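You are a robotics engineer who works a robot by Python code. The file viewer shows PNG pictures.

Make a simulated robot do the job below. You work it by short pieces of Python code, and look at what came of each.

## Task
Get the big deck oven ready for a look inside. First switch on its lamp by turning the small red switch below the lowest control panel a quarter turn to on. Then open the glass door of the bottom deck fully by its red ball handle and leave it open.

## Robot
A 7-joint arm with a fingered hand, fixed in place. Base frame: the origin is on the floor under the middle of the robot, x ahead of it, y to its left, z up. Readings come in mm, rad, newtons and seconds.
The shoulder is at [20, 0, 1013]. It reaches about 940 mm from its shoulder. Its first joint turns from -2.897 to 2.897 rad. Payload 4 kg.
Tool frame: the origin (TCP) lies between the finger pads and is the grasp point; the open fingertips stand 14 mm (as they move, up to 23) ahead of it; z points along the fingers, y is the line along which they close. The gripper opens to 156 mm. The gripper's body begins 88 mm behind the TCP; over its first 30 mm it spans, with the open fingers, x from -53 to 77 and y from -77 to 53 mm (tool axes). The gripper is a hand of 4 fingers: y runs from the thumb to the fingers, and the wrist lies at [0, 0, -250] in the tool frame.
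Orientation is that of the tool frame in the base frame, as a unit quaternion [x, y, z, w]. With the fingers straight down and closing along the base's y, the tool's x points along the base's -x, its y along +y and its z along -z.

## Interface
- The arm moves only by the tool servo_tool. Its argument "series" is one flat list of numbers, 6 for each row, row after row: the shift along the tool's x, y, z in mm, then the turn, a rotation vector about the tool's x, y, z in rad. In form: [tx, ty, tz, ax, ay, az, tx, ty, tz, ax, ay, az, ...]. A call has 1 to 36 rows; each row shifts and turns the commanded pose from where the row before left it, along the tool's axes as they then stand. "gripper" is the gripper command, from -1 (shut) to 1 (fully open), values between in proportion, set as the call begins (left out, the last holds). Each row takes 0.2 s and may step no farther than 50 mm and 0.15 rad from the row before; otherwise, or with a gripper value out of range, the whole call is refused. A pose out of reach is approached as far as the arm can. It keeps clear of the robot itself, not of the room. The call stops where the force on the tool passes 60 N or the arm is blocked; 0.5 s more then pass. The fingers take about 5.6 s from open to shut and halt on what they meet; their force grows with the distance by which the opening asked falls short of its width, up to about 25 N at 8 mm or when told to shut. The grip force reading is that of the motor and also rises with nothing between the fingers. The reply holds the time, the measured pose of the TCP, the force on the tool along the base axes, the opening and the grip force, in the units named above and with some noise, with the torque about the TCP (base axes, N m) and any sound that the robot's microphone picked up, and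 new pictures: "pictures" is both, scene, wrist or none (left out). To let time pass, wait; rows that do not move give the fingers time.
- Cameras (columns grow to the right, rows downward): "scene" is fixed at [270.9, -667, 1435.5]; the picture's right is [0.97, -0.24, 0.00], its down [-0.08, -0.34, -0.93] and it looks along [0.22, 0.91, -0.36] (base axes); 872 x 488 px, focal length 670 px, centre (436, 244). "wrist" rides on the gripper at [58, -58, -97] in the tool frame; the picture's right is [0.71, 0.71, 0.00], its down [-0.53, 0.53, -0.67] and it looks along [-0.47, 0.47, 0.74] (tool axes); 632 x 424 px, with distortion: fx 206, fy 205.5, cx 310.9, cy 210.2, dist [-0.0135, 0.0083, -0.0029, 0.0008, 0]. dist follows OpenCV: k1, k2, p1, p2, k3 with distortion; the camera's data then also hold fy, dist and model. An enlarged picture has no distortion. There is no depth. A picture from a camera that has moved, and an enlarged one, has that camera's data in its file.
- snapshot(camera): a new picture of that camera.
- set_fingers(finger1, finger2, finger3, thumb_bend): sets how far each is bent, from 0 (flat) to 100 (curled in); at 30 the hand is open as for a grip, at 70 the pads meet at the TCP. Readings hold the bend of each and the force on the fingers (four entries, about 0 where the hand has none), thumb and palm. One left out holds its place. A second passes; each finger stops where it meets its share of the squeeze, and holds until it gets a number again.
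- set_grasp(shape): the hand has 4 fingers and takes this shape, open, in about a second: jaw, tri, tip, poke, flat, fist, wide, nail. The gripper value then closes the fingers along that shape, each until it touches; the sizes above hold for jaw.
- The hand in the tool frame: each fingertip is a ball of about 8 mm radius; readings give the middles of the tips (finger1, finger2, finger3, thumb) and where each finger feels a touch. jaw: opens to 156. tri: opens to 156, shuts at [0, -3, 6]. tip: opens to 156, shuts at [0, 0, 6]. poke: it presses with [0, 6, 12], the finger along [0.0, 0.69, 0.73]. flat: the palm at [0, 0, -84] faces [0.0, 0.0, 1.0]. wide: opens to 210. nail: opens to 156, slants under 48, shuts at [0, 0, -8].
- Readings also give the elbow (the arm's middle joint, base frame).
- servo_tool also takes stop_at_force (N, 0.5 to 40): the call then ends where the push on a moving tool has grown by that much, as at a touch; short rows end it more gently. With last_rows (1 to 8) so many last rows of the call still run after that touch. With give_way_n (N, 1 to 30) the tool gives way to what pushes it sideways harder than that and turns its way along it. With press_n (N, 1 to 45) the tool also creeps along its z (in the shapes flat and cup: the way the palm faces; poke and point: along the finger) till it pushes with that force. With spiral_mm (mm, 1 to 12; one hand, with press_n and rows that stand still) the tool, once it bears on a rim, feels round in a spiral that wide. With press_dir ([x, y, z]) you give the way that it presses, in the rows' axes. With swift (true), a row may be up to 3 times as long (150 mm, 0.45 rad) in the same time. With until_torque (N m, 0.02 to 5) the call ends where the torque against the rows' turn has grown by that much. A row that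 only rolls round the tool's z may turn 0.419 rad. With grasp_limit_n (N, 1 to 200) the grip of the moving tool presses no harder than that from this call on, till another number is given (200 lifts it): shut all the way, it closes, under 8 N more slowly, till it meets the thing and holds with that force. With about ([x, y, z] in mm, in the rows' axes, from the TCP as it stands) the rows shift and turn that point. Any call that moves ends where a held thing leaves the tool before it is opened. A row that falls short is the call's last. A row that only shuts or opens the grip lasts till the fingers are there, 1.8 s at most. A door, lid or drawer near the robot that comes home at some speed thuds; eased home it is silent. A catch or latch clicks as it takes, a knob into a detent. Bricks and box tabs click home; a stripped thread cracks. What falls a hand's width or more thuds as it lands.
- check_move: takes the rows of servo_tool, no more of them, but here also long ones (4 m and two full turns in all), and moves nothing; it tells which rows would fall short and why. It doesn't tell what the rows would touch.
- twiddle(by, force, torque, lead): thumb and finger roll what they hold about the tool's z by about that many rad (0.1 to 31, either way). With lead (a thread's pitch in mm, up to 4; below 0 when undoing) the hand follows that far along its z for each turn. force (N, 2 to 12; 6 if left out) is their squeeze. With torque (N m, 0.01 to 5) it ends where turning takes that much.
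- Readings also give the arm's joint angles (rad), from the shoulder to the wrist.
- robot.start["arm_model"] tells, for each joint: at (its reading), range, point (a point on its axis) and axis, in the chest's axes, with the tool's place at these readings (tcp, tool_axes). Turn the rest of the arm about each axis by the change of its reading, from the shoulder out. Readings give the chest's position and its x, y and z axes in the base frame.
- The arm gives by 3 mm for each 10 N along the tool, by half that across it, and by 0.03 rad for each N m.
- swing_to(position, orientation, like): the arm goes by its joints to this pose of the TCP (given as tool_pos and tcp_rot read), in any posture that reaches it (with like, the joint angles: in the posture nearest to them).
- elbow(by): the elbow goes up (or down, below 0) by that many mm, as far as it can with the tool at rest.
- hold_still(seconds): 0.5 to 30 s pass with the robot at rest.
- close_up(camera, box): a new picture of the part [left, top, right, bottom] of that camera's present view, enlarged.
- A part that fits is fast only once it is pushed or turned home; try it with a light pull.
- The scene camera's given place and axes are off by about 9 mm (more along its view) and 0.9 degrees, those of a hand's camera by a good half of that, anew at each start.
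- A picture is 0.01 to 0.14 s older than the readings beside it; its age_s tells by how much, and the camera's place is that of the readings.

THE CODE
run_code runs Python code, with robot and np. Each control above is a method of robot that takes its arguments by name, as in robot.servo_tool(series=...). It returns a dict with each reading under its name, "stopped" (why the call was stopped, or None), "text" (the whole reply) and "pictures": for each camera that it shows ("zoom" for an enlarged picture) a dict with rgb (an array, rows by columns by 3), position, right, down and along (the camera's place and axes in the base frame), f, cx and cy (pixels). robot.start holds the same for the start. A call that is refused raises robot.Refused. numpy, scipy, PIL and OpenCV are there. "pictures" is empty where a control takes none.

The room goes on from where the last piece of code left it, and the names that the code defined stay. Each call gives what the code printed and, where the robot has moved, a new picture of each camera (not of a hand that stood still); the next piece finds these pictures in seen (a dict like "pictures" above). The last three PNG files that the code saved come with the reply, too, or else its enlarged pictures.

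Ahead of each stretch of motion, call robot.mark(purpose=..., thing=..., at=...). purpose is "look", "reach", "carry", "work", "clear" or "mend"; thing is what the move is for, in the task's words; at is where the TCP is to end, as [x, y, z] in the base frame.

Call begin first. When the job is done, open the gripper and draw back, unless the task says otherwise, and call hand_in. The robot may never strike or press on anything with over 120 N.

Request:
begin()

```text
The code runs in /workdir/runs/start0.
clock: 0.0
tool_pos: [264.0, 405.4, 1196.3]
tcp_rot: [0.0, 1.0, 0.001, 0.001]
ft_force: [-1.2, -1.3, 0.3]
ft_torque: [-0.02, 0.01, 0.02]
gripper_width: 155.9
grasp_force: 0.0
shape: jaw
bend: [30.0, 30.0, 30.0, 30.0]
finger forces: [0.0, 0.0, 0.0, 0.0, 0.1, 0.0]
fingertips: [[85.6, 0.0, 6.7], [-0.8, 86.2, 5.8], [-85.9, 0.1, 5.7], [-0.6, -85.8, 5.9]]
joint angles: [-0.401, 0.431, 1.031, 1.0, 2.754, -1.885, 2.834]
elbow: [145.4, 88.4, 1300.4]
chest position: [1.1, 0.8, 1012.6]
chest axes: [[1.0, -0.0002, 0.0], [0.0002, 1.0, 0.0], [0.0, 0.0, 1.0]]
at 0 s; pictures: scene, wrist
```

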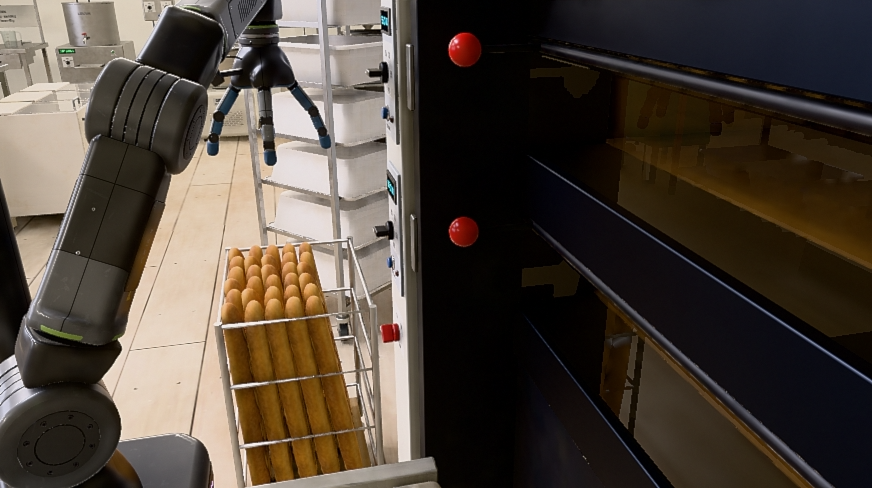

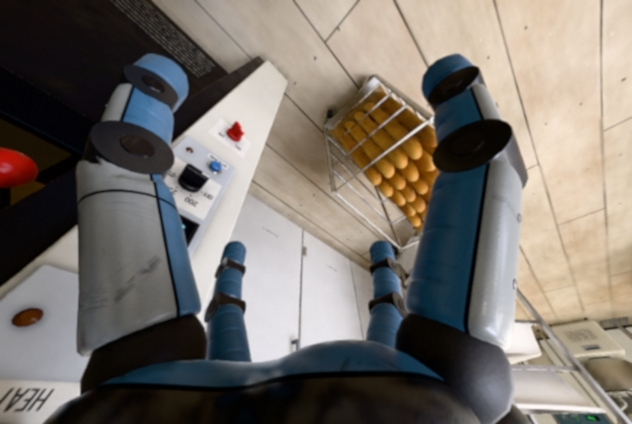

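```python
import numpy as np, json
from PIL import Image
s=robot.start
print({k:v for k,v in s.items() if k not in('pictures',)})
for k,p in s['pictures'].items():
    print(k,{a:b for a,b in p.items() if a!='rgb'})
z1=robot.close_up(camera='scene',box=[340,150,540,370])
Image.fromarray(z1['pictures']['zoom']['rgb']).save('a.png')
z2=robot.close_up(camera='wrist',box=[160,90,280,220])
Image.fromarray(z2['pictures']['zoom']['rgb']).save('b.png')
z3=robot.close_up(camera='scene',box=[360,305,420,360])
Image.fromarray(z3['pictures']['zoom']['rgb']).save('c.png')
for z in (z1,z2,z3):
    p=z['pictures']['zoom'];print(p['rgb'].shape,{a:b for a,b in p.items() if a!='rgb'})
```

```text
{'stopped': None, 'text': 'clock: 0.0\ntool_pos: [264.0, 405.4, 1196.3]\ntcp_rot: [0.0, 1.0, 0.001, 0.001]\nft_force: [-1.2, -1.3, 0.3]\nft_torque: [-0.02, 0.01, 0.02]\ngripper_width: 155.9\ngrasp_force: 0.0\nshape: jaw\nbend: [30.0, 30.0, 30.0, 30.0]\nfinger forces: [0.0, 0.0, 0.0, 0.0, 0.1, 0.0]\nfingertips: [[85.6, 0.0, 6.7], [-0.8, 86.2, 5.8], [-85.9, 0.1, 5.7], [-0.6, -85.8, 5.9]]\njoint angles: [-0.401, 0.431, 1.031, 1.0, 2.754, -1.885, 2.834]\nelbow: [145.4, 88.4, 1300.4]\nchest position: [1.1, 0.8, 1012.6]\nchest axes: [[1.0, -0.0002, 0.0], [0.0002, 1.0, 0.0], [0.0, 0.0, 1.0]]', 'clock': 0.0, 'tool_pos': [264.0, 405.4, 1196.3], 'tcp_rot': [0.0, 1.0, 0.001, 0.001], 'ft_force': [-1.2, -1.3, 0.3], 'ft_torque': [-0.02, 0.01, 0.02], 'gripper_width': 155.9, 'grasp_force': 0.0, 'shape': 'jaw', 'bend': [30.0, 30.0, 30.0, 30.0], 'finger forces': [0.0, 0.0, 0.0, 0.0, 0.1, 0.0], 'fingertips': [[85.6, 0.0, 6.7], [-0.8, 86.2, 5.8], [-85.9, 0.1, 5.7], [-0.6, -85.8, 5.9]], 'joint angles': [-0.401, 0.431, 1.031, 1.0, 2.754, -1.885, 2.834], 'elbow': [145.4, 88.4, 1300.4], 'chest position': [1.1, 0.8, 1012.6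], 'chest axes': [[1.0, -0.0002, 0.0], [0.0002, 1.0, 0.0], [0.0, 0.0, 1.0]], 'arm_model': {'at': [-0.40177, 0.43092, 1.03097, 1.0006, 2.75483, -1.88513, 2.83511], 'range': [[-2.86234, 2.86234], [-1.46608, 2.05949], [-2.56563, 2.56563], [0.03491, 2.56563], [-2.86234, 2.86234], [-2.00713, 0.95993], [-3.00197, 3.00197]], 'point': [[20.0, 0.0, -164.7], [20.0, 0.0, 0.0], [57.6, 16.0, 88.8], [148.7, 89.4, 287.9], [192.3, 180.7, 356.8], [263.4, 405.3, 433.6], [263.4, 405.3, 363.6]], 'axis': [[0.0, 0.0, -1.0], [-0.3911, 0.9203, 0.0], [0.3845, 0.1634, 0.9086], [-0.9183, 0.1682, 0.3584], [0.2869, 0.9065, 0.3098], [0.9534, -0.3018, 0.0003], [0.0004, 0.0006, -1.0]], 'slides': [False, False, False, False, False, False, False], 'tcp': [263.5, 405.4, 183.2], 'tool_axes': [[-1.0, 0.0002, -0.0004], [0.0002, 1.0, 0.0006], [0.0004, 0.0006, -1.0]]}}
scene {'position': array([ 270.9, -667. , 1435.5]), 'right': array([ 0.9716, -0.2367,  0.    ]), 'down': array([-0.084 , -0.345 , -0.9348]), 'along': array([ 0.2212,  0.9083, -0.3551]), 'f': 670.4, 'cx': 436.0, 'cy': 244.0, 'age_s': 0.025}
wrist {'position': array([ 206.8,  345.2, 1293.5]), 'right': array([-7.064e-01,  7.078e-01, -2.000e-04]), 'down': array([0.527 , 0.5262, 0.6673]), 'along': array([ 0.4725,  0.4713, -0.7448]), 'f': 206.0, 'cx': 310.9, 'cy': 210.2, 'fy': 205.5, 'dist': array([-0.0135,  0.0083, -0.0029,  0.0008,  0.    ]), 'model': 'radial', 'age_s': 0.04}
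(488, 872, 3) {'position': array([ 270.9, -667. , 1435.5]), 'right': array([ 0.9716, -0.2367,  0.    ]), 'down': array([-0.084 , -0.345 , -0.9348]), 'along': array([ 0.2212,  0.9083, -0.3551]), 'f': 1487.0, 'cx': 427.1, 'cy': 208.5, 'age_s': 0.025}
(421, 632, 3) {'position': array([ 206.8,  345.2, 1293.5]), 'right': array([-7.064e-01,  7.078e-01, -2.000e-04]), 'down': array([0.527 , 0.5262, 0.6673]), 'along': array([ 0.4725,  0.4713, -0.7448]), 'f': 664.3, 'cx': 610.8, 'cy': 388.3, 'age_s': 0.04}
(488, 872, 3) {'position': array([ 270.9, -667. , 1435.5]), 'right': array([ 0.9716, -0.2367,  0.    ]), 'down': array([-0.084 , -0.345 , -0.9348]), 'along': array([ 0.2212,  0.9083, -0.3551]), 'f': 5948.1, 'cx': 844.1, 'cy': -541.2, 'age_s': 0.025}
at 0 s; pictures: a.png, b.png, c.png
```

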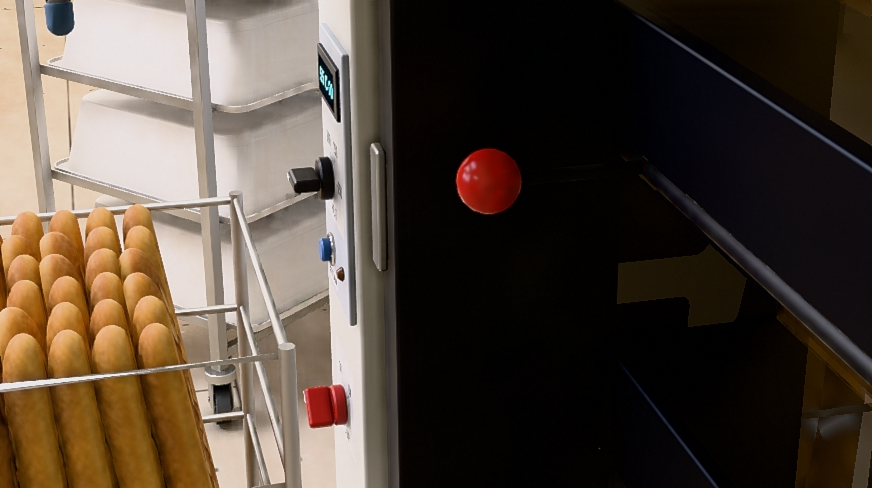

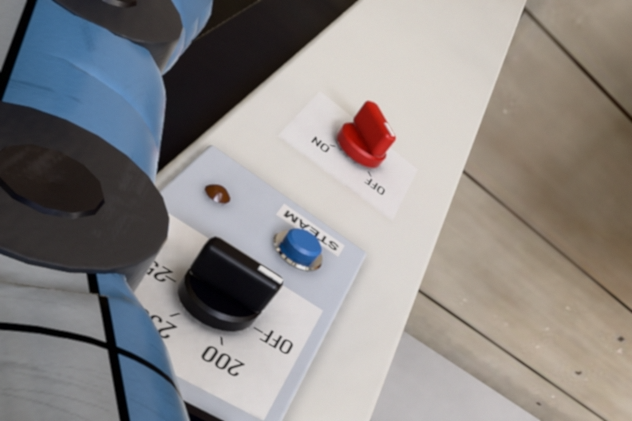

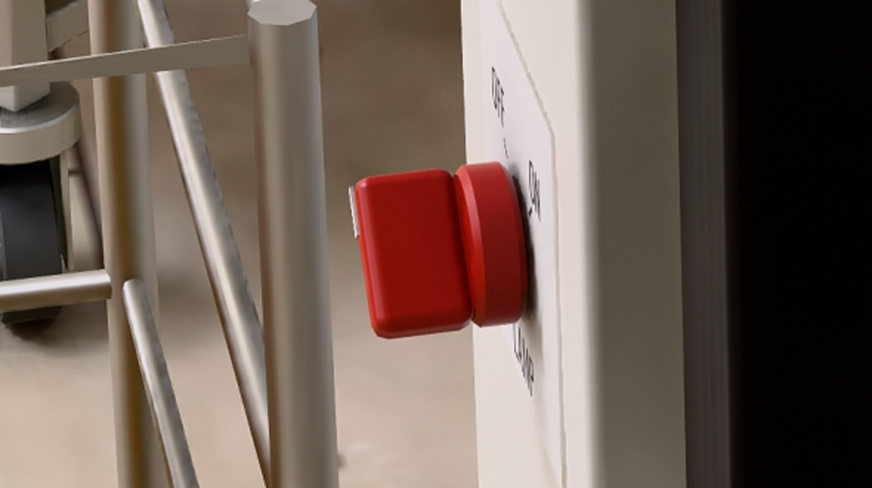

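```python
import cv2
from scipy.spatial.transform import Rotation as Rot
def ray(p,u,v):
    if 'dist' in p and p.get('dist') is not None:
        K=np.array([[p['f'],0,p['cx']],[0,p.get('fy',p['f']),p['cy']],[0,0,1.]])
        x,y=cv2.undistortPoints(np.array([[[u,v]]],float),K,np.array(p['dist'],float))[0,0]
    else:
        x=(u-p['cx'])/p['f'];y=(v-p['cy'])/p['f']
    d=np.array(p['right'])*x+np.array(p['down'])*y+np.array(p['along'])
    return np.array(p['position'],float),d/np.linalg.norm(d)
def tri(*rs):
    A=np.zeros((3,3));b=np.zeros(3)
    for o,d in rs:
        M=np.eye(3)-np.outer(d,d);A+=M;b+=M@o
    X=np.linalg.solve(A,b)
    return X,[float(np.linalg.norm(np.cross(X-o,d))) for o,d in rs]
def proj(p,X):
    d=np.array(X,float)-p['position']
    x=d@p['right']/(d@p['along']);y=d@p['down']/(d@p['along'])
    if p.get('dist') is not None:
        k1,k2,p1,p2,k3=p['dist'];r2=x*x+y*y;k=1+k1*r2+k2*r2*r2+k3*r2**3
        x,y=x*k+2*p1*x*y+p2*(r2+2*x*x),y*k+p1*(r2+2*y*y)+2*p2*x*y
    return np.array([p['cx']+p['f']*x,p['cy']+p.get('fy',p['f'])*y])
Z1,Z2,Z3=[z['pictures']['zoom'] for z in (z1,z2,z3)]
S0=s['pictures']['scene'];W0=s['pictures']['wrist']
print('white mark',tri(ray(Z2,391,129),ray(Z3,353,212)))
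print('blue',tri(ray(Z2,303,242),ray(Z1,322,249)))
print('black mark',tri(ray(Z2,270,274),ray(Z1,290,177)))
print('ball',tri(ray(W0,5,167),ray(S0,463,232)), tri(ray(W0,5,167),ray(S0,464,49)))
def gam(a,g=0.45): return (255*(a/255.)**g).astype(np.uint8)
Image.fromarray(gam(S0['rgb'])).resize((1744,976),Image.LANCZOS).save('a.png')
Image.fromarray(gam(W0['rgb'],0.6)).resize((1264,848),Image.LANCZOS).save('b.png')
z4=robot.close_up(camera='scene',box=[430,170,650,320])
Image.fromarray(gam(z4['pictures']['zoom']['rgb'],0.4)).save('c.png')
```

```text
white mark (array([417.24408626, 358.82141622, 883.34628422]), [5.596731083162027, 5.596731083162233])
blue (array([ 434.02104921,  354.86897467, 1006.87735767]), [5.944803285570462, 5.944803285570452])
black mark (array([ 411.11603216,  350.72866028, 1067.09184256]), [6.308024862814835, 6.3080248628148645])
ball (array([ 517.79373292,  198.06581486, 1106.54179521]), [6.395417557389519, 6.395417557389237]) (array([ 470.39827125,  237.61541543, 1262.70568961]), [113.96918308971883, 113.96918308971877])
at 0 s; pictures: a.png, b.png, c.png
```

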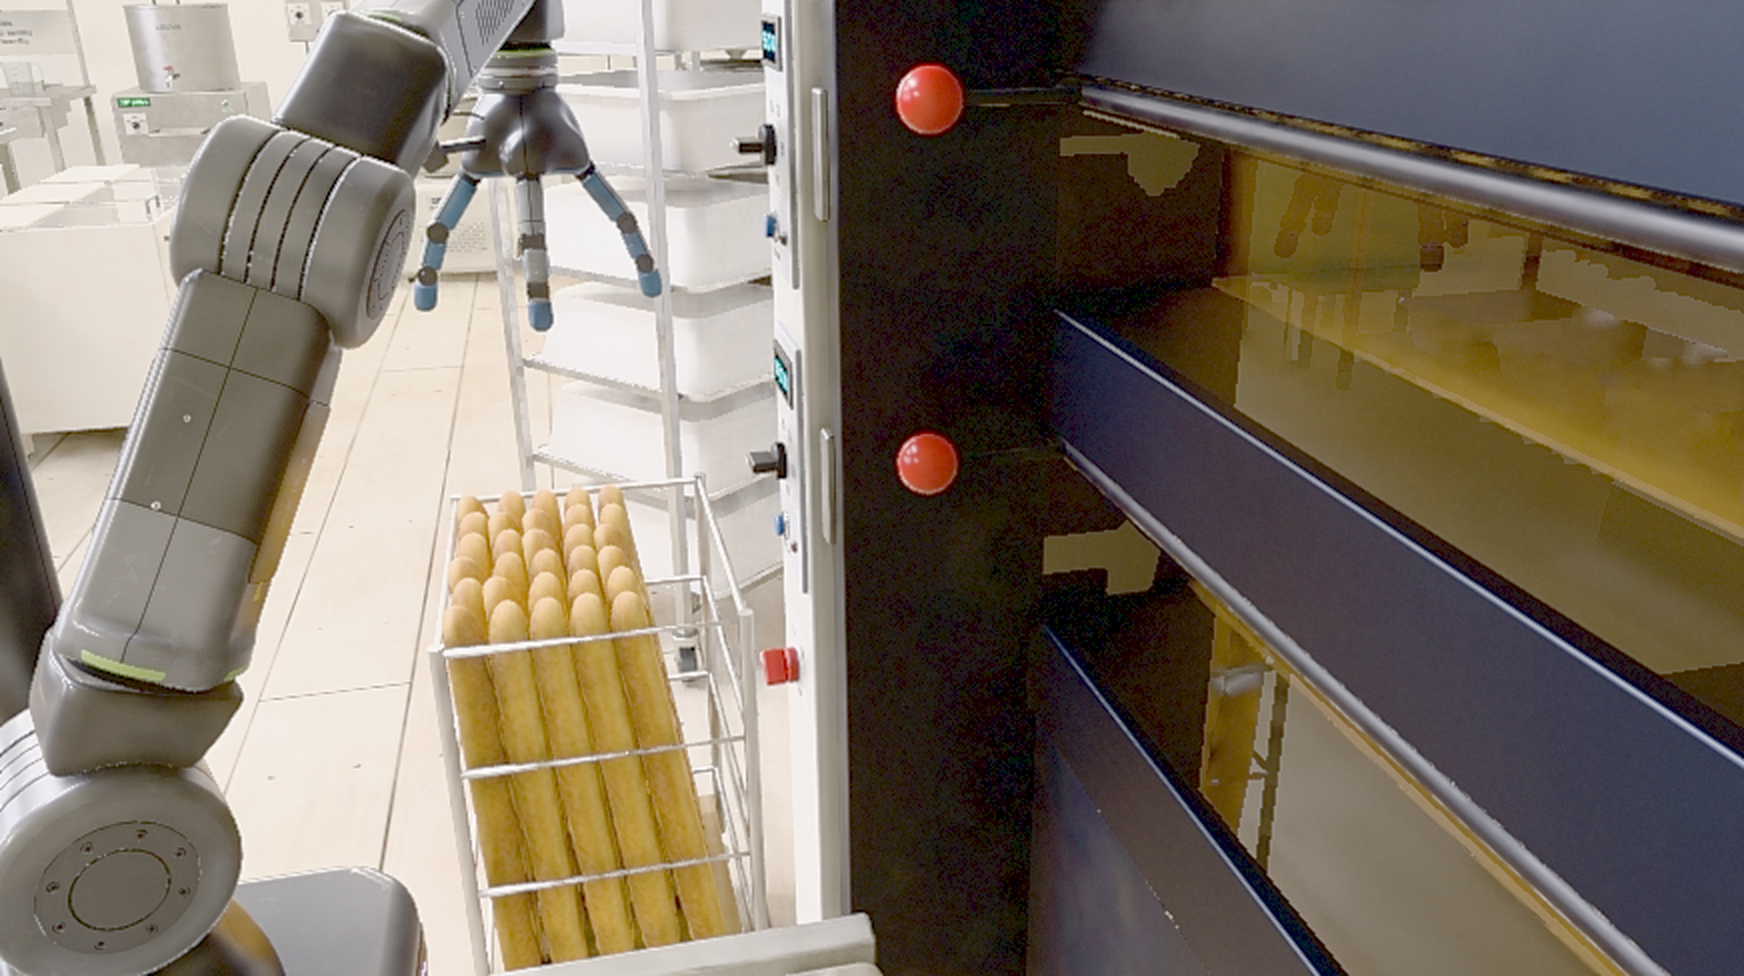

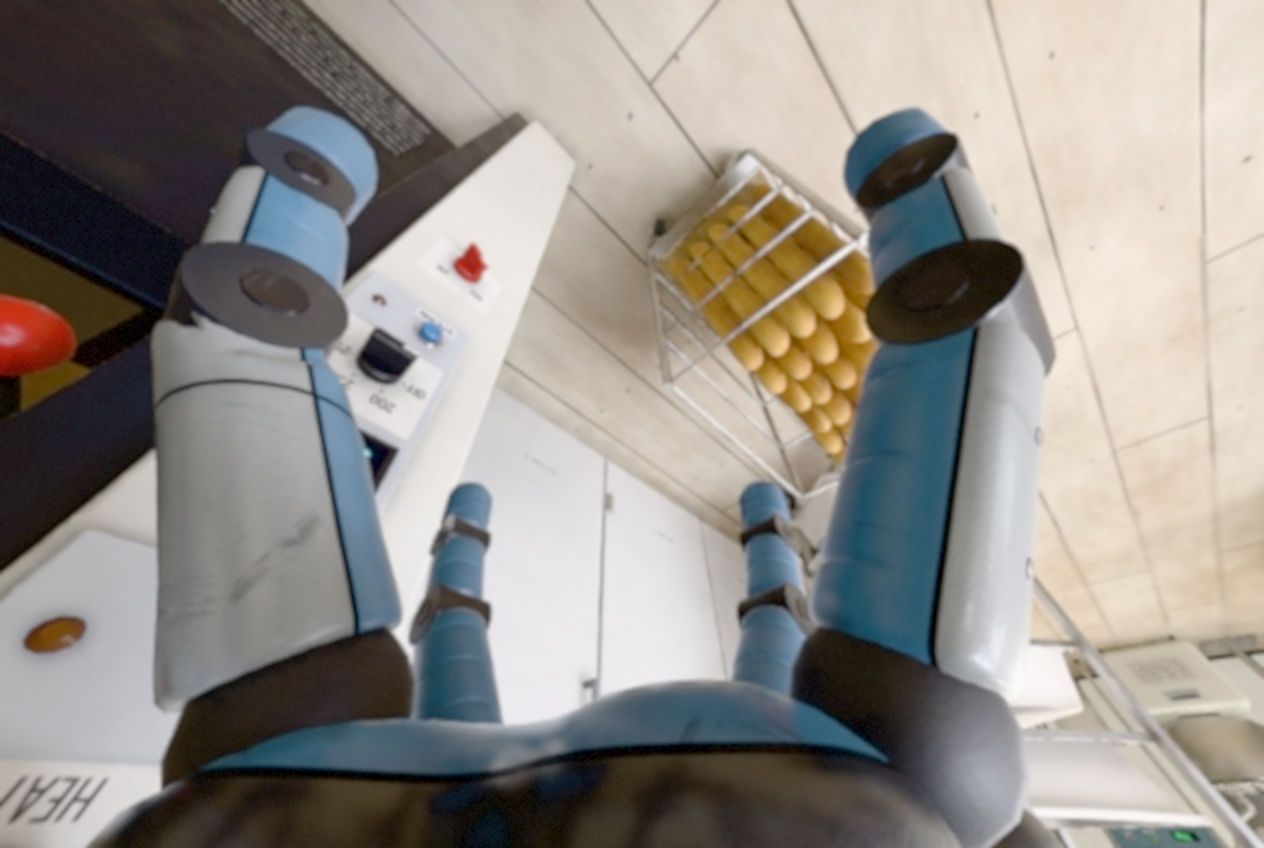

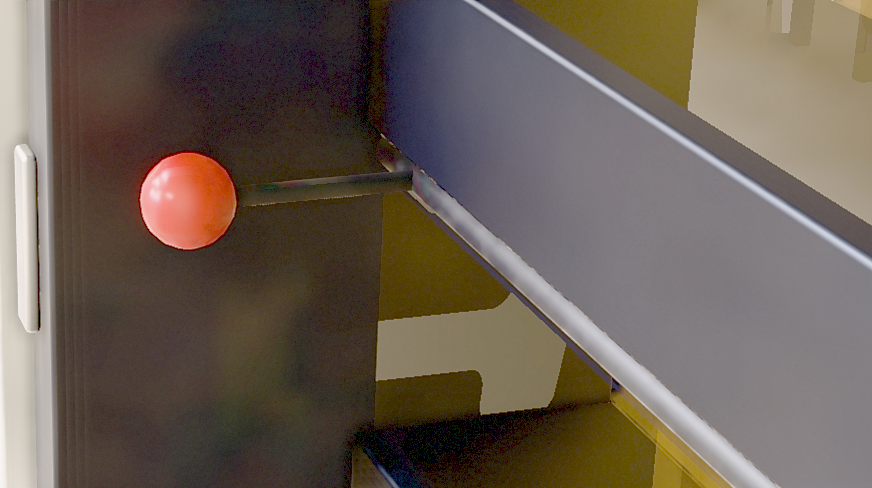

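```python
z5=robot.close_up(camera='scene',box=[190,30,350,175]);Z5=z5['pictures']['zoom']
Image.fromarray(Z5['rgb']).save('a.png')
z6=robot.close_up(camera='wrist',box=[300,60,450,260]);Z6=z6['pictures']['zoom']
Image.fromarray(Z6['rgb']).save('b.png')
z7=robot.close_up(camera='wrist',box=[205,110,265,160]);Z7=z7['pictures']['zoom']
Image.fromarray(Z7['rgb']).save('c.png')
Z4=z4['pictures']['zoom']
R0=Rot.from_quat(s['tcp_rot']).as_matrix();P0=np.array(s['tool_pos'])
for t in s['fingertips']:
    X=P0+R0@np.array(t);print(X.round(1),proj(Z5,X).round(1),proj(W0,X).round(1))
for p in (Z5,Z6,Z7):print(p['rgb'].shape,{a:b for a,b in p.items() if a!='rgb'})
```

```text
[ 178.4  405.4 1189.4] [249.8 433.7] [450.5  92.7]
[ 264.8  491.6 1190.7] [439.2 382.5] [385.3 256.3]
[ 349.9  405.5 1190.8] [624.2 410.8] [241.5 255.9]
[ 264.6  319.6 1190.2] [444.  466.1] [179.7  94.4]
(488, 872, 3) {'position': array([ 270.9, -667. , 1435.5]), 'right': array([ 0.9716, -0.2367,  0.    ]), 'down': array([-0.084 , -0.345 , -0.9348]), 'along': array([ 0.2212,  0.9083, -0.3551]), 'f': 2256.2, 'cx': 994.7, 'cy': 720.2, 'age_s': 0.025}
(421, 632, 3) {'position': array([ 206.8,  345.2, 1293.5]), 'right': array([-7.064e-01,  7.078e-01, -2.000e-04]), 'down': array([0.527 , 0.5262, 0.6673]), 'along': array([ 0.4725,  0.4713, -0.7448]), 'f': 432.1, 'cx': 180.9, 'cy': 315.3, 'age_s': 0.04}
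(421, 632, 3) {'position': array([ 206.8,  345.2, 1293.5]), 'right': array([-7.064e-01,  7.078e-01, -2.000e-04]), 'down': array([0.527 , 0.5262, 0.6673]), 'along': array([ 0.4725,  0.4713, -0.7448]), 'f': 1730.7, 'cx': 955.2, 'cy': 843.3, 'age_s': 0.04}
at 0 s; pictures: a.png, b.png, c.png
```

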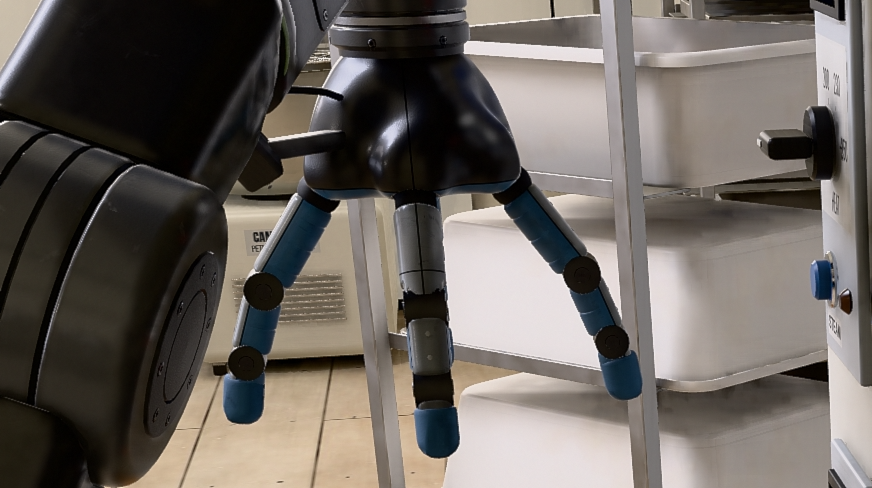

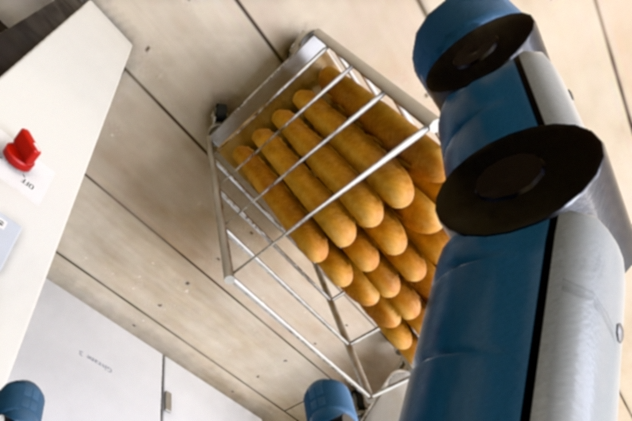

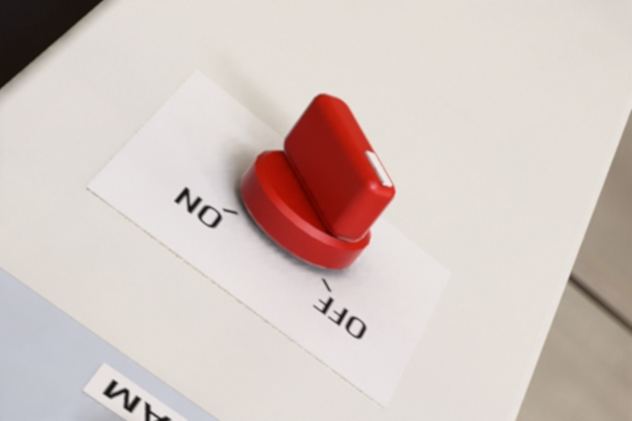

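```python
from scipy.optimize import least_squares
def corr(p,w,t):
    q=dict(p);Rm=Rot.from_rotvec(w).as_matrix()
    for k in('right','down','along'):q[k]=Rm@np.array(p[k])
    q['position']=np.array(p['position'])+t
    return q
tipsW=[P0+R0@np.array(t) for t in ([86,0,6],[-86,0,6],[0,-86,6])]
tipobs=[(243,406),(624,382),(438,439)]
def res(x):
    c=corr(Z5,x[:3],x[3:])
    r=[(proj(c,X)-o)/2 for X,o in zip(tipsW,tipobs)]
    return np.concatenate(r+[x[:3]/0.009,x[3:]/6])
xs=least_squares(res,np.zeros(6)).x;print(xs)
C=lambda p:corr(p,xs[:3],xs[3:])
print('white mark',tri(ray(Z7,379,168),ray(C(Z3),353,212)))
print('blue',tri(ray(Z2,303,242),ray(C(Z1),322,249)))
print('black mark',tri(ray(Z2,270,274),ray(C(Z1),290,177)))
print('ball',tri(ray(W0,5,167),ray(C(S0),463,232)))
print('label top right',tri(ray(Z7,87,188),ray(C(Z3),553,135)))
print('label top left',tri(ray(Z7,388,405),ray(C(Z3),497,2)))
print('cart near corner',tri(ray(Z6,229,280),ray(C(Z1),287,346)))
print('cart far corner',tri(ray(Z6,370,398),ray(C(Z1),236,193)))
def onplane(r,ax,val):
    o,d=r;return o+d*(val-o[ax])/d[ax]
for nm,uv in dict(TR=(87,188),TL=(388,405),BR=(197,69),BL=(451,272),tickON=(231,211),tickOFF=(327,285)).items():
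    print(nm,onplane(ray(Z7,*uv),0,448).round(1))
for nm,uv in dict(b0=(327,95),b1=(389,190)).items():
    print(nm,onplane(ray(Z7,*uv),0,419).round(1))
for uv in [(268/1,61),(287.5,80)]:print('foot',onplane(ray(W0,*uv),2,0).round(1))
# direction of door lines
def linedir(p,a,b):
    n=np.cross(ray(p,*a)[1],ray(p,*b)[1]);return n/np.linalg.norm(n)
for a,b in [((529,156),(872,380)),((523,314),(660,488)),((545,47),(872,123))]:
    n=linedir(C(S0),a,b);d=np.cross(n,[0,0,1]);print(d/np.linalg.norm(d))
print('hinge',onplane(ray(C(Z4),418,180),1,198),'ball',onplane(ray(C(Z4),188,200),1,198), 'ball d',96/Z4['f']*np.linalg.norm(onplane(ray(C(Z4),188,200),1,198)-S0['position']))
print('wall corner',onplane(ray(C(S0),420,232),0,465),onplane(ray(C(S0),529,156),0,640))
am=s['arm_model']
```

```text
[-8.82491357e-03  5.62892499e-03 -4.45529183e-04  1.37202311e+00
  3.91391931e+00 -4.19585696e+00]
white mark (array([419.5295366 , 358.15066065, 871.09187248]), [1.5638653600233712, 1.5638653600232888])
blue (array([436.8322729 , 354.58010401, 995.84732409]), [1.4309185781541065, 1.4309185781539568])
black mark (array([ 414.08646558,  350.31324745, 1056.68633943]), [1.7072885280207002, 1.7072885280207837])
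ball (array([ 519.40693755,  195.11649256, 1099.35859861]), [1.1028167534478386, 1.102816753447619])
label top right (array([451.46976018, 313.14038918, 906.98859246]), [1.331182547976971, 1.3311825479768171])
label top left (array([455.62633137, 391.43653258, 896.55120423]), [0.8259676524208086, 0.8259676524207206])
cart near corner (array([450.67876927, 693.43637633, 746.92995801]), [3.6942193805742747, 3.6942193805742085])
cart far corner (array([ 447.5625207 , 1126.09113317,  751.88307378]), [8.307589298767036, 8.307589298767086])
TR [448.  313.3 910. ]
TL [448.  390.  907.2]
BR [448.  312.4 832.8]
BL [448.  388.9 832. ]
tickON [448.  338.  879.2]
tickOFF [448.  364.5 879.2]
b0 [419.  339.6 855.9]
b1 [419.  362.5 874.4]
foot [457.3 283.9   0. ]
foot [450.1 409.1   0. ]
[ 0.00352214  0.9999938  -0.        ]
[ 0.00193206  0.99999813 -0.        ]
[ 0.008308    0.99996549 -0.        ]
hinge [ 629.15951738  198.         1099.67922212] ball [ 521.93737837  198.         1099.87099001] ball d 42.30834880603453
wall corner [ 465.          229.5350904  1092.95600661] [ 640.          259.53365468 1187.64140309]
at 0 s; pictures: none, as the robot has not moved
```

```python
q0=np.array(am['at']);AX=np.array(am['axis']);AX/=np.linalg.norm(AX,axis=1)[:,None];PT=np.array(am['point'])+[0,0,1013];RG=np.array(am['range'])
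TCP0=np.array(am['tcp'])+[0,0,1013];RT0=np.array(am['tool_axes']).T
def fk(q,allp=False):
    R=np.eye(3);t=np.zeros(3);pts=[]
    for i in range(7):
        pts.append(R@PT[i]+t)
        Ri=Rot.from_rotvec(AX[i]*(q[i]-q0[i])).as_matrix()
        t=t+R@(PT[i]-Ri@PT[i]);R=R@Ri
    return (R@TCP0+t,R@RT0,np.array(pts)) if allp else (R@TCP0+t,R@RT0)
def ik(P,R,qs,w=2.):
    def f(q):
        p,r=fk(q);return np.concatenate([p-P,300*Rot.from_matrix(r@R.T).as_rotvec(),w*(q-qs)])
    o=least_squares(f,np.clip(qs,RG[:,0]+1e-3,RG[:,1]-1e-3),bounds=(RG[:,0],RG[:,1]))
    return o.x,np.linalg.norm(o.fun[:6])
RF=np.array([[0,0,1.],[0,1,0],[-1,0,0]])
def ori(roll,pitch=0,yaw=0):
    return Rot.from_euler('ZYX',[yaw,pitch,roll],degrees=True).as_matrix()@RF
def rows_from(poses,P,R):
    out=[]
    for p,r in poses:
        out+=list(R.T@(p-P))+list(Rot.from_matrix(R.T@r).as_rotvec());P,R=p,r
    return [float(x) for x in out]
def line(Pa,Ra,Pb,Rb,n=None,step=35,astep=0.11,via=None,ease=True):
    Pa=np.array(Pa,float);Pb=np.array(Pb,float)
    w=Rot.from_matrix(Ra.T@Rb).as_rotvec()
    if n is None:n=int(np.ceil(max(np.linalg.norm(Pb-Pa)/step,np.linalg.norm(w)/astep,1)))
    out=[]
    for i in range(1,n+1):
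        u=i/n
        if ease:u=0.5*u+0.5*(3*u*u-2*u**3)
        p=Pa+(Pb-Pa)*u if via is None else (1-u)**2*Pa+2*u*(1-u)*np.array(via)+u*u*Pb
        out.append((p,Ra@Rot.from_rotvec(w*u).as_matrix()))
    return out
np.set_printoptions(precision=3,suppress=True,linewidth=160)
for roll in(-45,45,135,-135):
    ps=line(P0,R0,[350,351,866],ori(roll))
    ps2=ps+[(np.array([421,351,866.]),ori(roll)),(np.array([421,351,866.]),ori(roll+45)),(np.array([421,351,866.]),ori(roll+90))]
    q=q0.copy();print('roll',roll,len(ps))
    for i,(p,r) in enumerate(ps2):
        q,e=ik(p,r,q)
        if i%5==0 or i>=len(ps)-1:print(i,q,round(e,1),fk(q,True)[2][3].round())
    print(robot.check_move(series=rows_from(ps2,P0,R0))['text'])
```

```text
roll -45 16
0 [-0.384  0.401  1.03   1.075  2.725 -1.837  2.812] 0.0 [ 142.   84. 1305.]
5 [-0.373  0.24   1.005  1.625  2.383 -1.476  2.834] 0.0 [  99.   65. 1325.]
10 [-2.381  0.696 -1.188  2.105  2.351 -0.761  3.002] 0.0 [-115.  176. 1254.]
15 [-2.541  1.697 -1.203  2.173  2.85  -0.38   3.002] 0.0 [-226.  210.  959.]
16 [-2.348  1.796 -1.267  2.1    2.859 -0.234  3.002] 0.0 [-176.  249.  929.]
17 [-2.236  1.226 -1.407  2.179  2.862 -0.085  3.002] 138.1 [-142.  265. 1117.]
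18 [-1.792  0.519 -1.3    2.482  2.862  0.738  3.002] 228.9 [  18.  174. 1291.]
would fall short: row 10, 11, 12, 13, 14, 15, 16, 17, 18, 19 (row 10: the arm would meet the robot's body; short by 21.0 mm and 0.105 rad; another posture of the arm reaches the last pose)
fingertips at the last pose, as now bent (base frame): [[426.0, 411.0, 805.0], [426.0, 412.0, 927.0], [426.0, 290.0, 927.0], [426.0, 290.0, 805.0]]
roll 45 16
0 [-0.329  0.36   1.037  1.123  2.775 -1.776  2.839] 0.0 [ 135.   73. 1311.]
5 [ 0.035 -0.163  1.103  1.863  2.843 -0.976  3.002] 0.0 [ -15.   34. 1337.]
10 [ 0.35  -0.517  1.187  2.413  2.862 -0.08   3.002] 129.6 [-108.   84. 1303.]
15 [ 0.987 -0.507  1.582  2.566  2.862  0.613  3.002] 246.4 [ -36.  153. 1297.]
16 [ 1.35  -0.519  1.842  2.482  2.862  0.738  3.002] 228.9 [  18.  174. 1291.]
17 [0.971 2.059 1.113 2.378 2.486 0.96  1.503] 185.9 [ 206. -212.  846.]
18 [0.971 2.059 1.113 2.378 2.486 0.96  2.289] 185.9 [ 206. -212.  846.]
would fall short: row 7, 8, 9, 10, 11, 12, 13, 14, 15, 16, 17, 18, 19 (row 7: joint 5, 7 at its end (1 is at the shoulder); short by 18.0 mm and 0.087 rad; another posture of the arm reaches the last pose)
fingertips at the last pose, as now bent (base frame): [[426.0, 412.0, 927.0], [426.0, 290.0, 927.0], [426.0, 290.0, 805.0], [426.0, 411.0, 805.0]]
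roll 135 24
0 [-0.321  0.371  1.04   1.098  2.806 -1.788  2.851] 0.0 [ 139.   73. 1310.]
5 [ 0.791  0.245  1.927  1.675  2.862 -1.171  3.002] 31.8 [  92.  -23. 1332.]
10 [ 1.45   0.465  2.249  2.346  2.862 -0.235  3.002] 118.8 [  64. -121. 1315.]
15 [0.561 0.701 1.138 2.566 2.862 0.96  3.002] 159.9 [ 226.  -90. 1252.]
20 [1.078 2.059 0.979 2.566 2.457 0.96  2.089] 177.9 [ 179. -230.  842.]
23 [1.199 2.059 0.84  2.566 2.271 0.96  2.291] 203.7 [ 146. -247.  838.]
24 [0.971 2.059 1.113 2.378 2.486 0.96  2.289] 185.9 [ 206. -212.  846.]
25 [0.977 2.059 1.135 2.397 2.542 0.96  3.002] 186.5 [ 205. -213.  846.]
26 [1.101 2.059 1.239 2.566 2.862 0.96  3.002] 269.4 [ 179. -235.  849.]
would fall short: row 5, 6, 7, 8, 9, 10, 11, 12, 13, 14, 15, 16, 17, 18, 19, 20, 21, 22, 23, 24, 25, 26, 27 (row 5: joint 5, 7 at its end (1 is at the shoulder); short by 7.0 mm and 0.052 rad; another posture of the arm reaches the last pose)
fingertips at the last pose, as now bent (base frame): [[426.0, 290.0, 927.0], [426.0, 290.0, 805.0], [426.0, 411.0, 805.0], [426.0, 411.0, 927.0]]
roll -135 24
0 [-0.425  0.445  1.024  1.006  2.715 -1.901  2.8  ] 0.0 [ 151.   94. 1299.]
5 [-0.558  0.525  0.976  1.125  2.432 -1.966  2.547] 0.0 [ 158.  122. 1284.]
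10 [-0.657  0.59   0.912  1.447  2.08  -1.924  2.292] 0.0 [ 161.  146. 1271.]
15 [-0.745  0.683  0.793  1.827  1.687 -1.854  2.152] 0.0 [ 168.  173. 1249.]
20 [-0.826  0.811  0.599  2.094  1.295 -1.84   2.089] 0.0 [ 179.  203. 1215.]
23 [-0.86   0.875  0.489  2.173  1.119 -1.847  2.065] 0.0 [ 183.  217. 1196.]
24 [-0.778  0.865  0.4    2.1    0.988 -1.714  2.014] 0.0 [ 202.  200. 1198.]
25 [-0.656  0.913  0.527  2.1    0.911 -1.792  2.743] 0.0 [ 228.  184. 1187.]
26 [-0.12   1.312  1.055  2.119  0.331 -2.007  3.002] 27.8 [ 333.   70. 1079.]
would fall short: row 27 (row 27: joint 6, 7 at its end (1 is at the shoulder); short by 1.0 mm and 0.279 rad; another posture of the arm reaches the last pose)
fingertips at the last pose, as now bent (base frame): [[426.0, 290.0, 805.0], [426.0, 411.0, 805.0], [426.0, 412.0, 927.0], [426.0, 290.0, 927.0]]
at 0 s; pictures: scene, wrist
```

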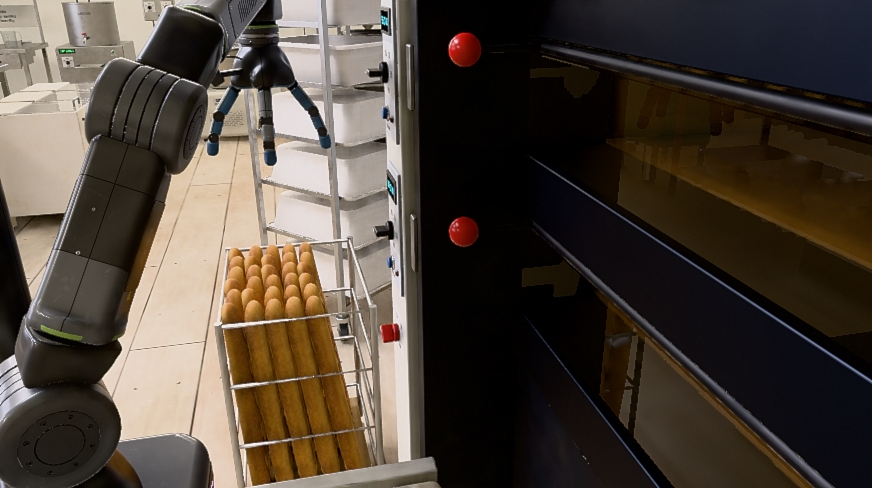

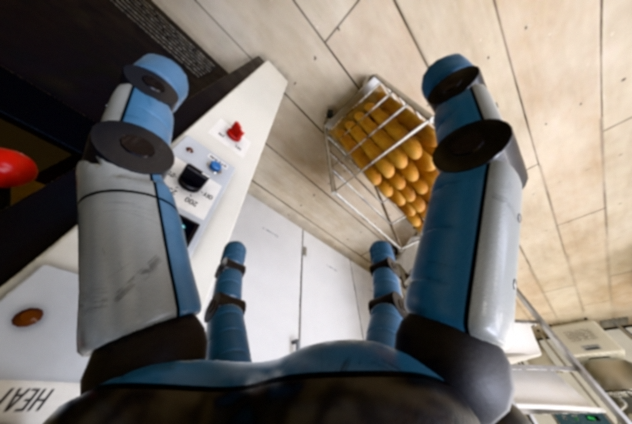

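```python
def epath(Pa,ea,Pb,eb,n,via=None,k=0.3):
    Pa,Pb,ea,eb=[np.array(a,float) for a in(Pa,Pb,ea,eb)];out=[]
    for i in range(1,n+1):
        u=i/n;u=(1-k)*u+k*(3*u*u-2*u**3)
        p=Pa+(Pb-Pa)*u if via is None else (1-u)**2*Pa+2*u*(1-u)*np.array(via)+u*u*Pb
        out.append((p,ori(*(ea+(eb-ea)*u))))
    return out
print(ori(0,90),R0)
ps=epath(P0,(0,90,0),[360,351,866],(-225,0,0),33,via=[275,375,900],k=0.25)
rw=np.array(rows_from(ps,P0,R0)).reshape(-1,6);print(np.linalg.norm(rw[:,:3],axis=1).max(),np.linalg.norm(rw[:,3:],axis=1).max())
ps2=ps+[(np.array([421,351,866.]),ori(-225)),(np.array([421,351,866.]),ori(-180)),(np.array([421,351,866.]),ori(-125))]
q=q0.copy()
for i,(p,r) in enumerate(ps2):
    q,e=ik(p,r,q)
    tips=[(p+r@np.array(t))[0] for t in([94,0,14],[-94,0,14],[0,94,14],[0,-94,14],[75,-75,-97])]
    if i%4==0 or i>=len(ps)-1:print(i,q,round(e,1),fk(q,True)[2][3].round(),p.round(),round(max(tips)))
print(robot.check_move(series=rows_from(ps2,P0,R0))['text'])
ps3=ps[3::4]+ps2[-4:]+[(np.array(p,float),ori(*e)) for p,e in [([360,351,880],(-135,0,0)),([370,196,1099],(-135,0,0)),([520,196,1099],(-135,0,0)),([552,196,1022],(-135,0,0)),([620,196,990],(-135,0,0))]]
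for p,r in ps3[-5:]:
    q,e=ik(p,r,q);print(q,round(e,1),fk(q,True)[2][3].round(),p)
print(robot.check_move(series=rows_from(ps3,P0,R0))['text'])
```

```text
[[-1.  0.  0.]
 [ 0.  1.  0.]
 [-0.  0. -1.]] [[-1.    -0.     0.002]
 [ 0.     1.     0.002]
 [-0.002  0.002 -1.   ]]
15.179135760640028 0.14415788600442264
0 [-0.35   0.395  1.053  1.094  2.752 -1.817  2.744] 0.0 [ 143.   79. 1306.] [ 265.  404. 1183.] 359
4 [-0.173  0.259  1.143  1.435  2.711 -1.541  2.361] 0.0 [ 111.   50. 1324.] [ 268.  398. 1124.] 351
8 [-0.078  0.154  1.209  1.72   2.598 -1.286  1.998] 0.0 [  80.   40. 1333.] [ 274.  391. 1064.] 352
12 [-0.115  0.156  1.226  1.95   2.318 -1.13   1.765] 0.0 [  79.   42. 1333.] [ 283.  383. 1008.] 368
16 [-0.278  0.285  1.146  2.115  1.91  -1.171  1.625] 0.0 [ 113.   62. 1321.] [295. 376. 960.] 363
20 [-0.47   0.458  0.989  2.21   1.568 -1.349  1.411] 0.0 [ 151.  101. 1296.] [310. 368. 921.] 363
24 [-0.638  0.621  0.798  2.237  1.337 -1.545  1.116] 0.0 [ 173.  147. 1263.] [326. 362. 893.] 371
28 [-0.772  0.757  0.612  2.214  1.193 -1.702  0.795] 0.0 [ 181.  187. 1229.] [344. 356. 876.] 371
32 [-0.872  0.863  0.452  2.165  1.113 -1.812  0.495] 0.0 [ 181.  217. 1199.] [360. 351. 866.] 374
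33 [-0.801  0.858  0.376  2.1    1.001 -1.699  0.453] 0.0 [ 197.  203. 1200.] [421. 351. 866.] 435
34 [-0.682  0.901  0.5    2.1    0.928 -1.775  1.185] 0.0 [ 223.  188. 1190.] [421. 351. 866.] 435
35 [-0.511  0.994  0.678  2.1    0.798 -1.89   2.043] 0.0 [ 260.  162. 1166.] [421. 351. 866.] 435
every row is in reach
fingertips at the last pose, as now bent (base frame): [[426.0, 281.0, 916.0], [426.0, 301.0, 796.0], [426.0, 421.0, 817.0], [426.0, 400.0, 937.0]]
[-0.595  0.964  0.739  2.183  0.935 -1.998  1.919] 0.0 [ 240.  180. 1176.] [360. 351. 880.]
[ 0.558  0.896  1.934  2.566  0.88  -2.007  1.22 ] 26.8 [ 247. -101. 1227.] [ 370.  196. 1099.]
[ 0.755  0.948  1.704  2.376  0.538 -1.566  1.138] 0.0 [ 236. -152. 1207.] [ 520.  196. 1099.]
[ 0.627  1.047  1.421  2.328  0.318 -1.587  1.237] 0.0 [ 272. -137. 1171.] [ 552.  196. 1022.]
[ 0.557  1.127  1.284  2.128  0.202 -1.458  1.248] 0.0 [ 292. -128. 1143.] [620. 196. 990.]
would fall short: row 14, 15 (row 14: joint 4 at its end (1 is at the shoulder); short by 97.0 mm and 0.0 rad; another posture of the arm reaches the last pose)
fingertips at the last pose, as now bent (base frame): [[625.0, 135.0, 1051.0], [625.0, 135.0, 930.0], [625.0, 256.0, 929.0], [625.0, 257.0, 1051.0]]
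at 0 s; pictures: scene, wrist
```

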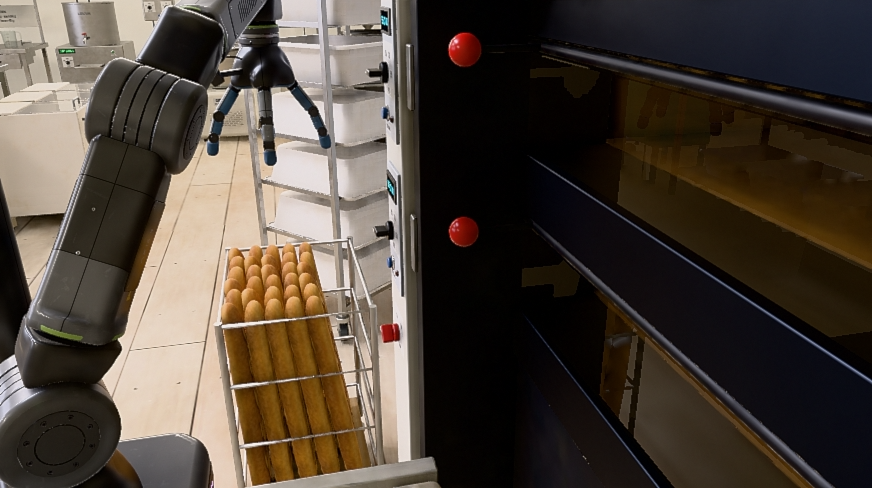

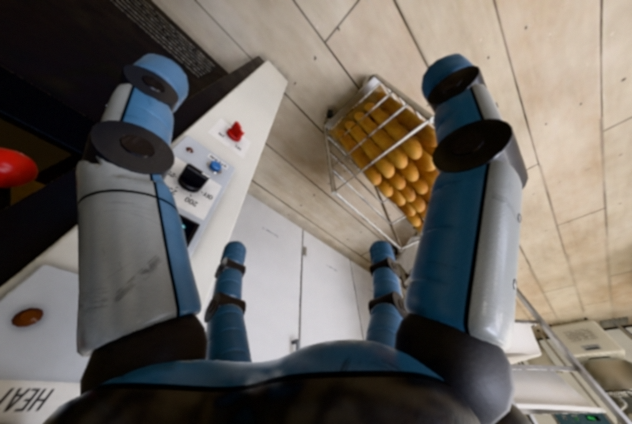

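```python
def show(r):
    print(r['text'])
robot.mark(purpose='reach',thing='small red switch',at=[421,351,866])
r=robot.servo_tool(series=rows_from(ps,P0,R0),gripper=-0.15,pictures='both');show(r)
CP,CR=ps[-1]
W1=r['pictures']['wrist'];S1=r['pictures']['scene'];r1=r
```

```text
clock: 7.2
tool_pos: [358.5, 349.9, 866.2]
tcp_rot: [0.654, 0.27, 0.653, 0.27]
ft_force: [0.3, 0.3, 0.2]
ft_torque: [0.01, 0.0, 0.02]
gripper_width: 66.1
grasp_force: 0.1
shape: jaw
bend: [53.0, 53.0, 53.0, 53.0]
finger forces: [0.0, 0.0, 0.0, 0.0, 0.0, 0.0]
fingertips: [[41.1, 0.1, 6.6], [0.2, 40.7, 6.1], [-40.9, 0.7, 5.8], [0.4, -40.7, 5.8]]
joint angles: [-0.892, 0.855, 0.436, 2.168, 1.129, -1.803, 0.504]
elbow: [172.7, 218.4, 1200.7]
joints allow a turn about the tool's z of: [2.618, -3.491]
chest position: [1.1, 0.8, 1012.6]
chest axes: [[1.0, 0.0, 0.0], [0.0, 1.0, 0.0], [0.0, 0.0, 1.0]]
at 7 s; pictures: scene, wrist
```

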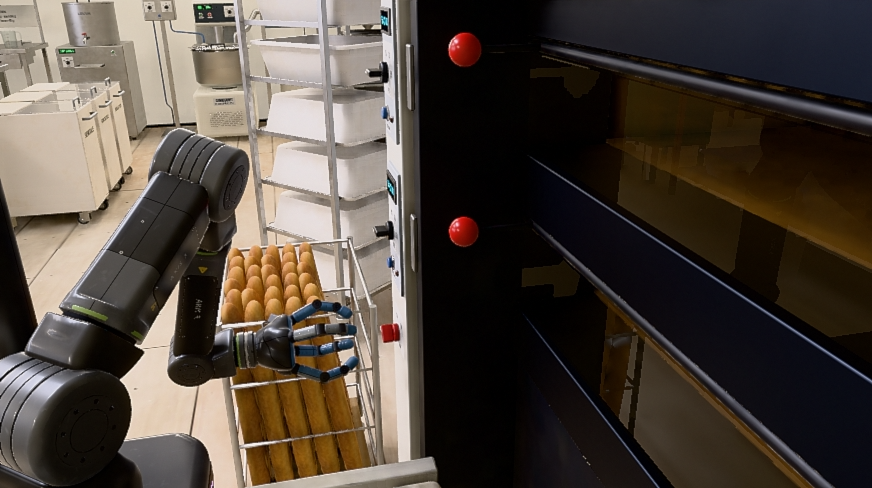

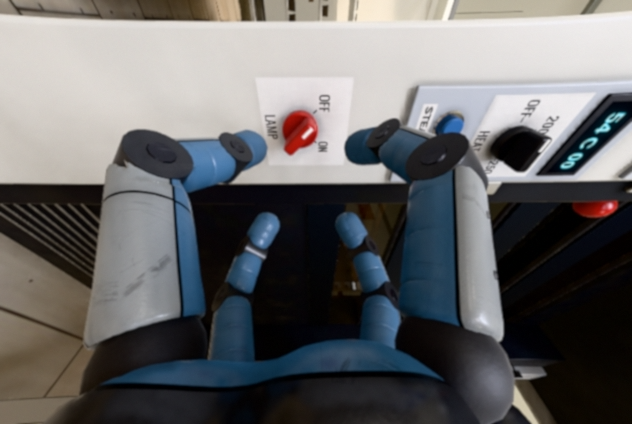

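```python
def zoom(cam,box,name=None,g=None):
    p=robot.close_up(camera=cam,box=box)['pictures']['zoom']
    if name:Image.fromarray(p['rgb'] if g is None else gam(p['rgb'],g)).save(name)
    return p
Z8=zoom('wrist',[230,70,380,175],'a.png')
Z9=zoom('scene',[290,290,420,390],'b.png')
Z10=zoom('wrist',[220,115,400,255],'c.png')
def pose(r):return np.array(r['tool_pos']),Rot.from_quat(r['tcp_rot']).as_matrix()
P1,R1=pose(r1)
for t in ([41,0,6],[0,41,6],[-41,0,6],[0,-41,6]):
    X=P1+R1@np.array(t);print(X.round(1),proj(C(Z9),X).round(1),proj(Z10,X).round(1))
print({a:b for a,b in Z8.items() if a!='rgb'})
```

```text
[364.6 378.8 895.2] [391.8 122.7] [469.3 127.4]
[364.5 320.9 895.1] [411.6 200. ] [430.4 344.2]
[364.4 321.  837.1] [419.8 348.6] [193.4 344.4]
[364.5 378.9 837.3] [400.  266.1] [150.7 127.3]
{'position': array([261.7, 432.5, 867.7]), 'right': array([-0.002, -0.   ,  1.   ]), 'down': array([-0.668, -0.744, -0.001]), 'along': array([ 0.744, -0.668,  0.001]), 'f': 824.3, 'cx': 340.0, 'cy': 562.0, 'age_s': 0.024}
at 7 s; pictures: a.png, b.png, c.png
```

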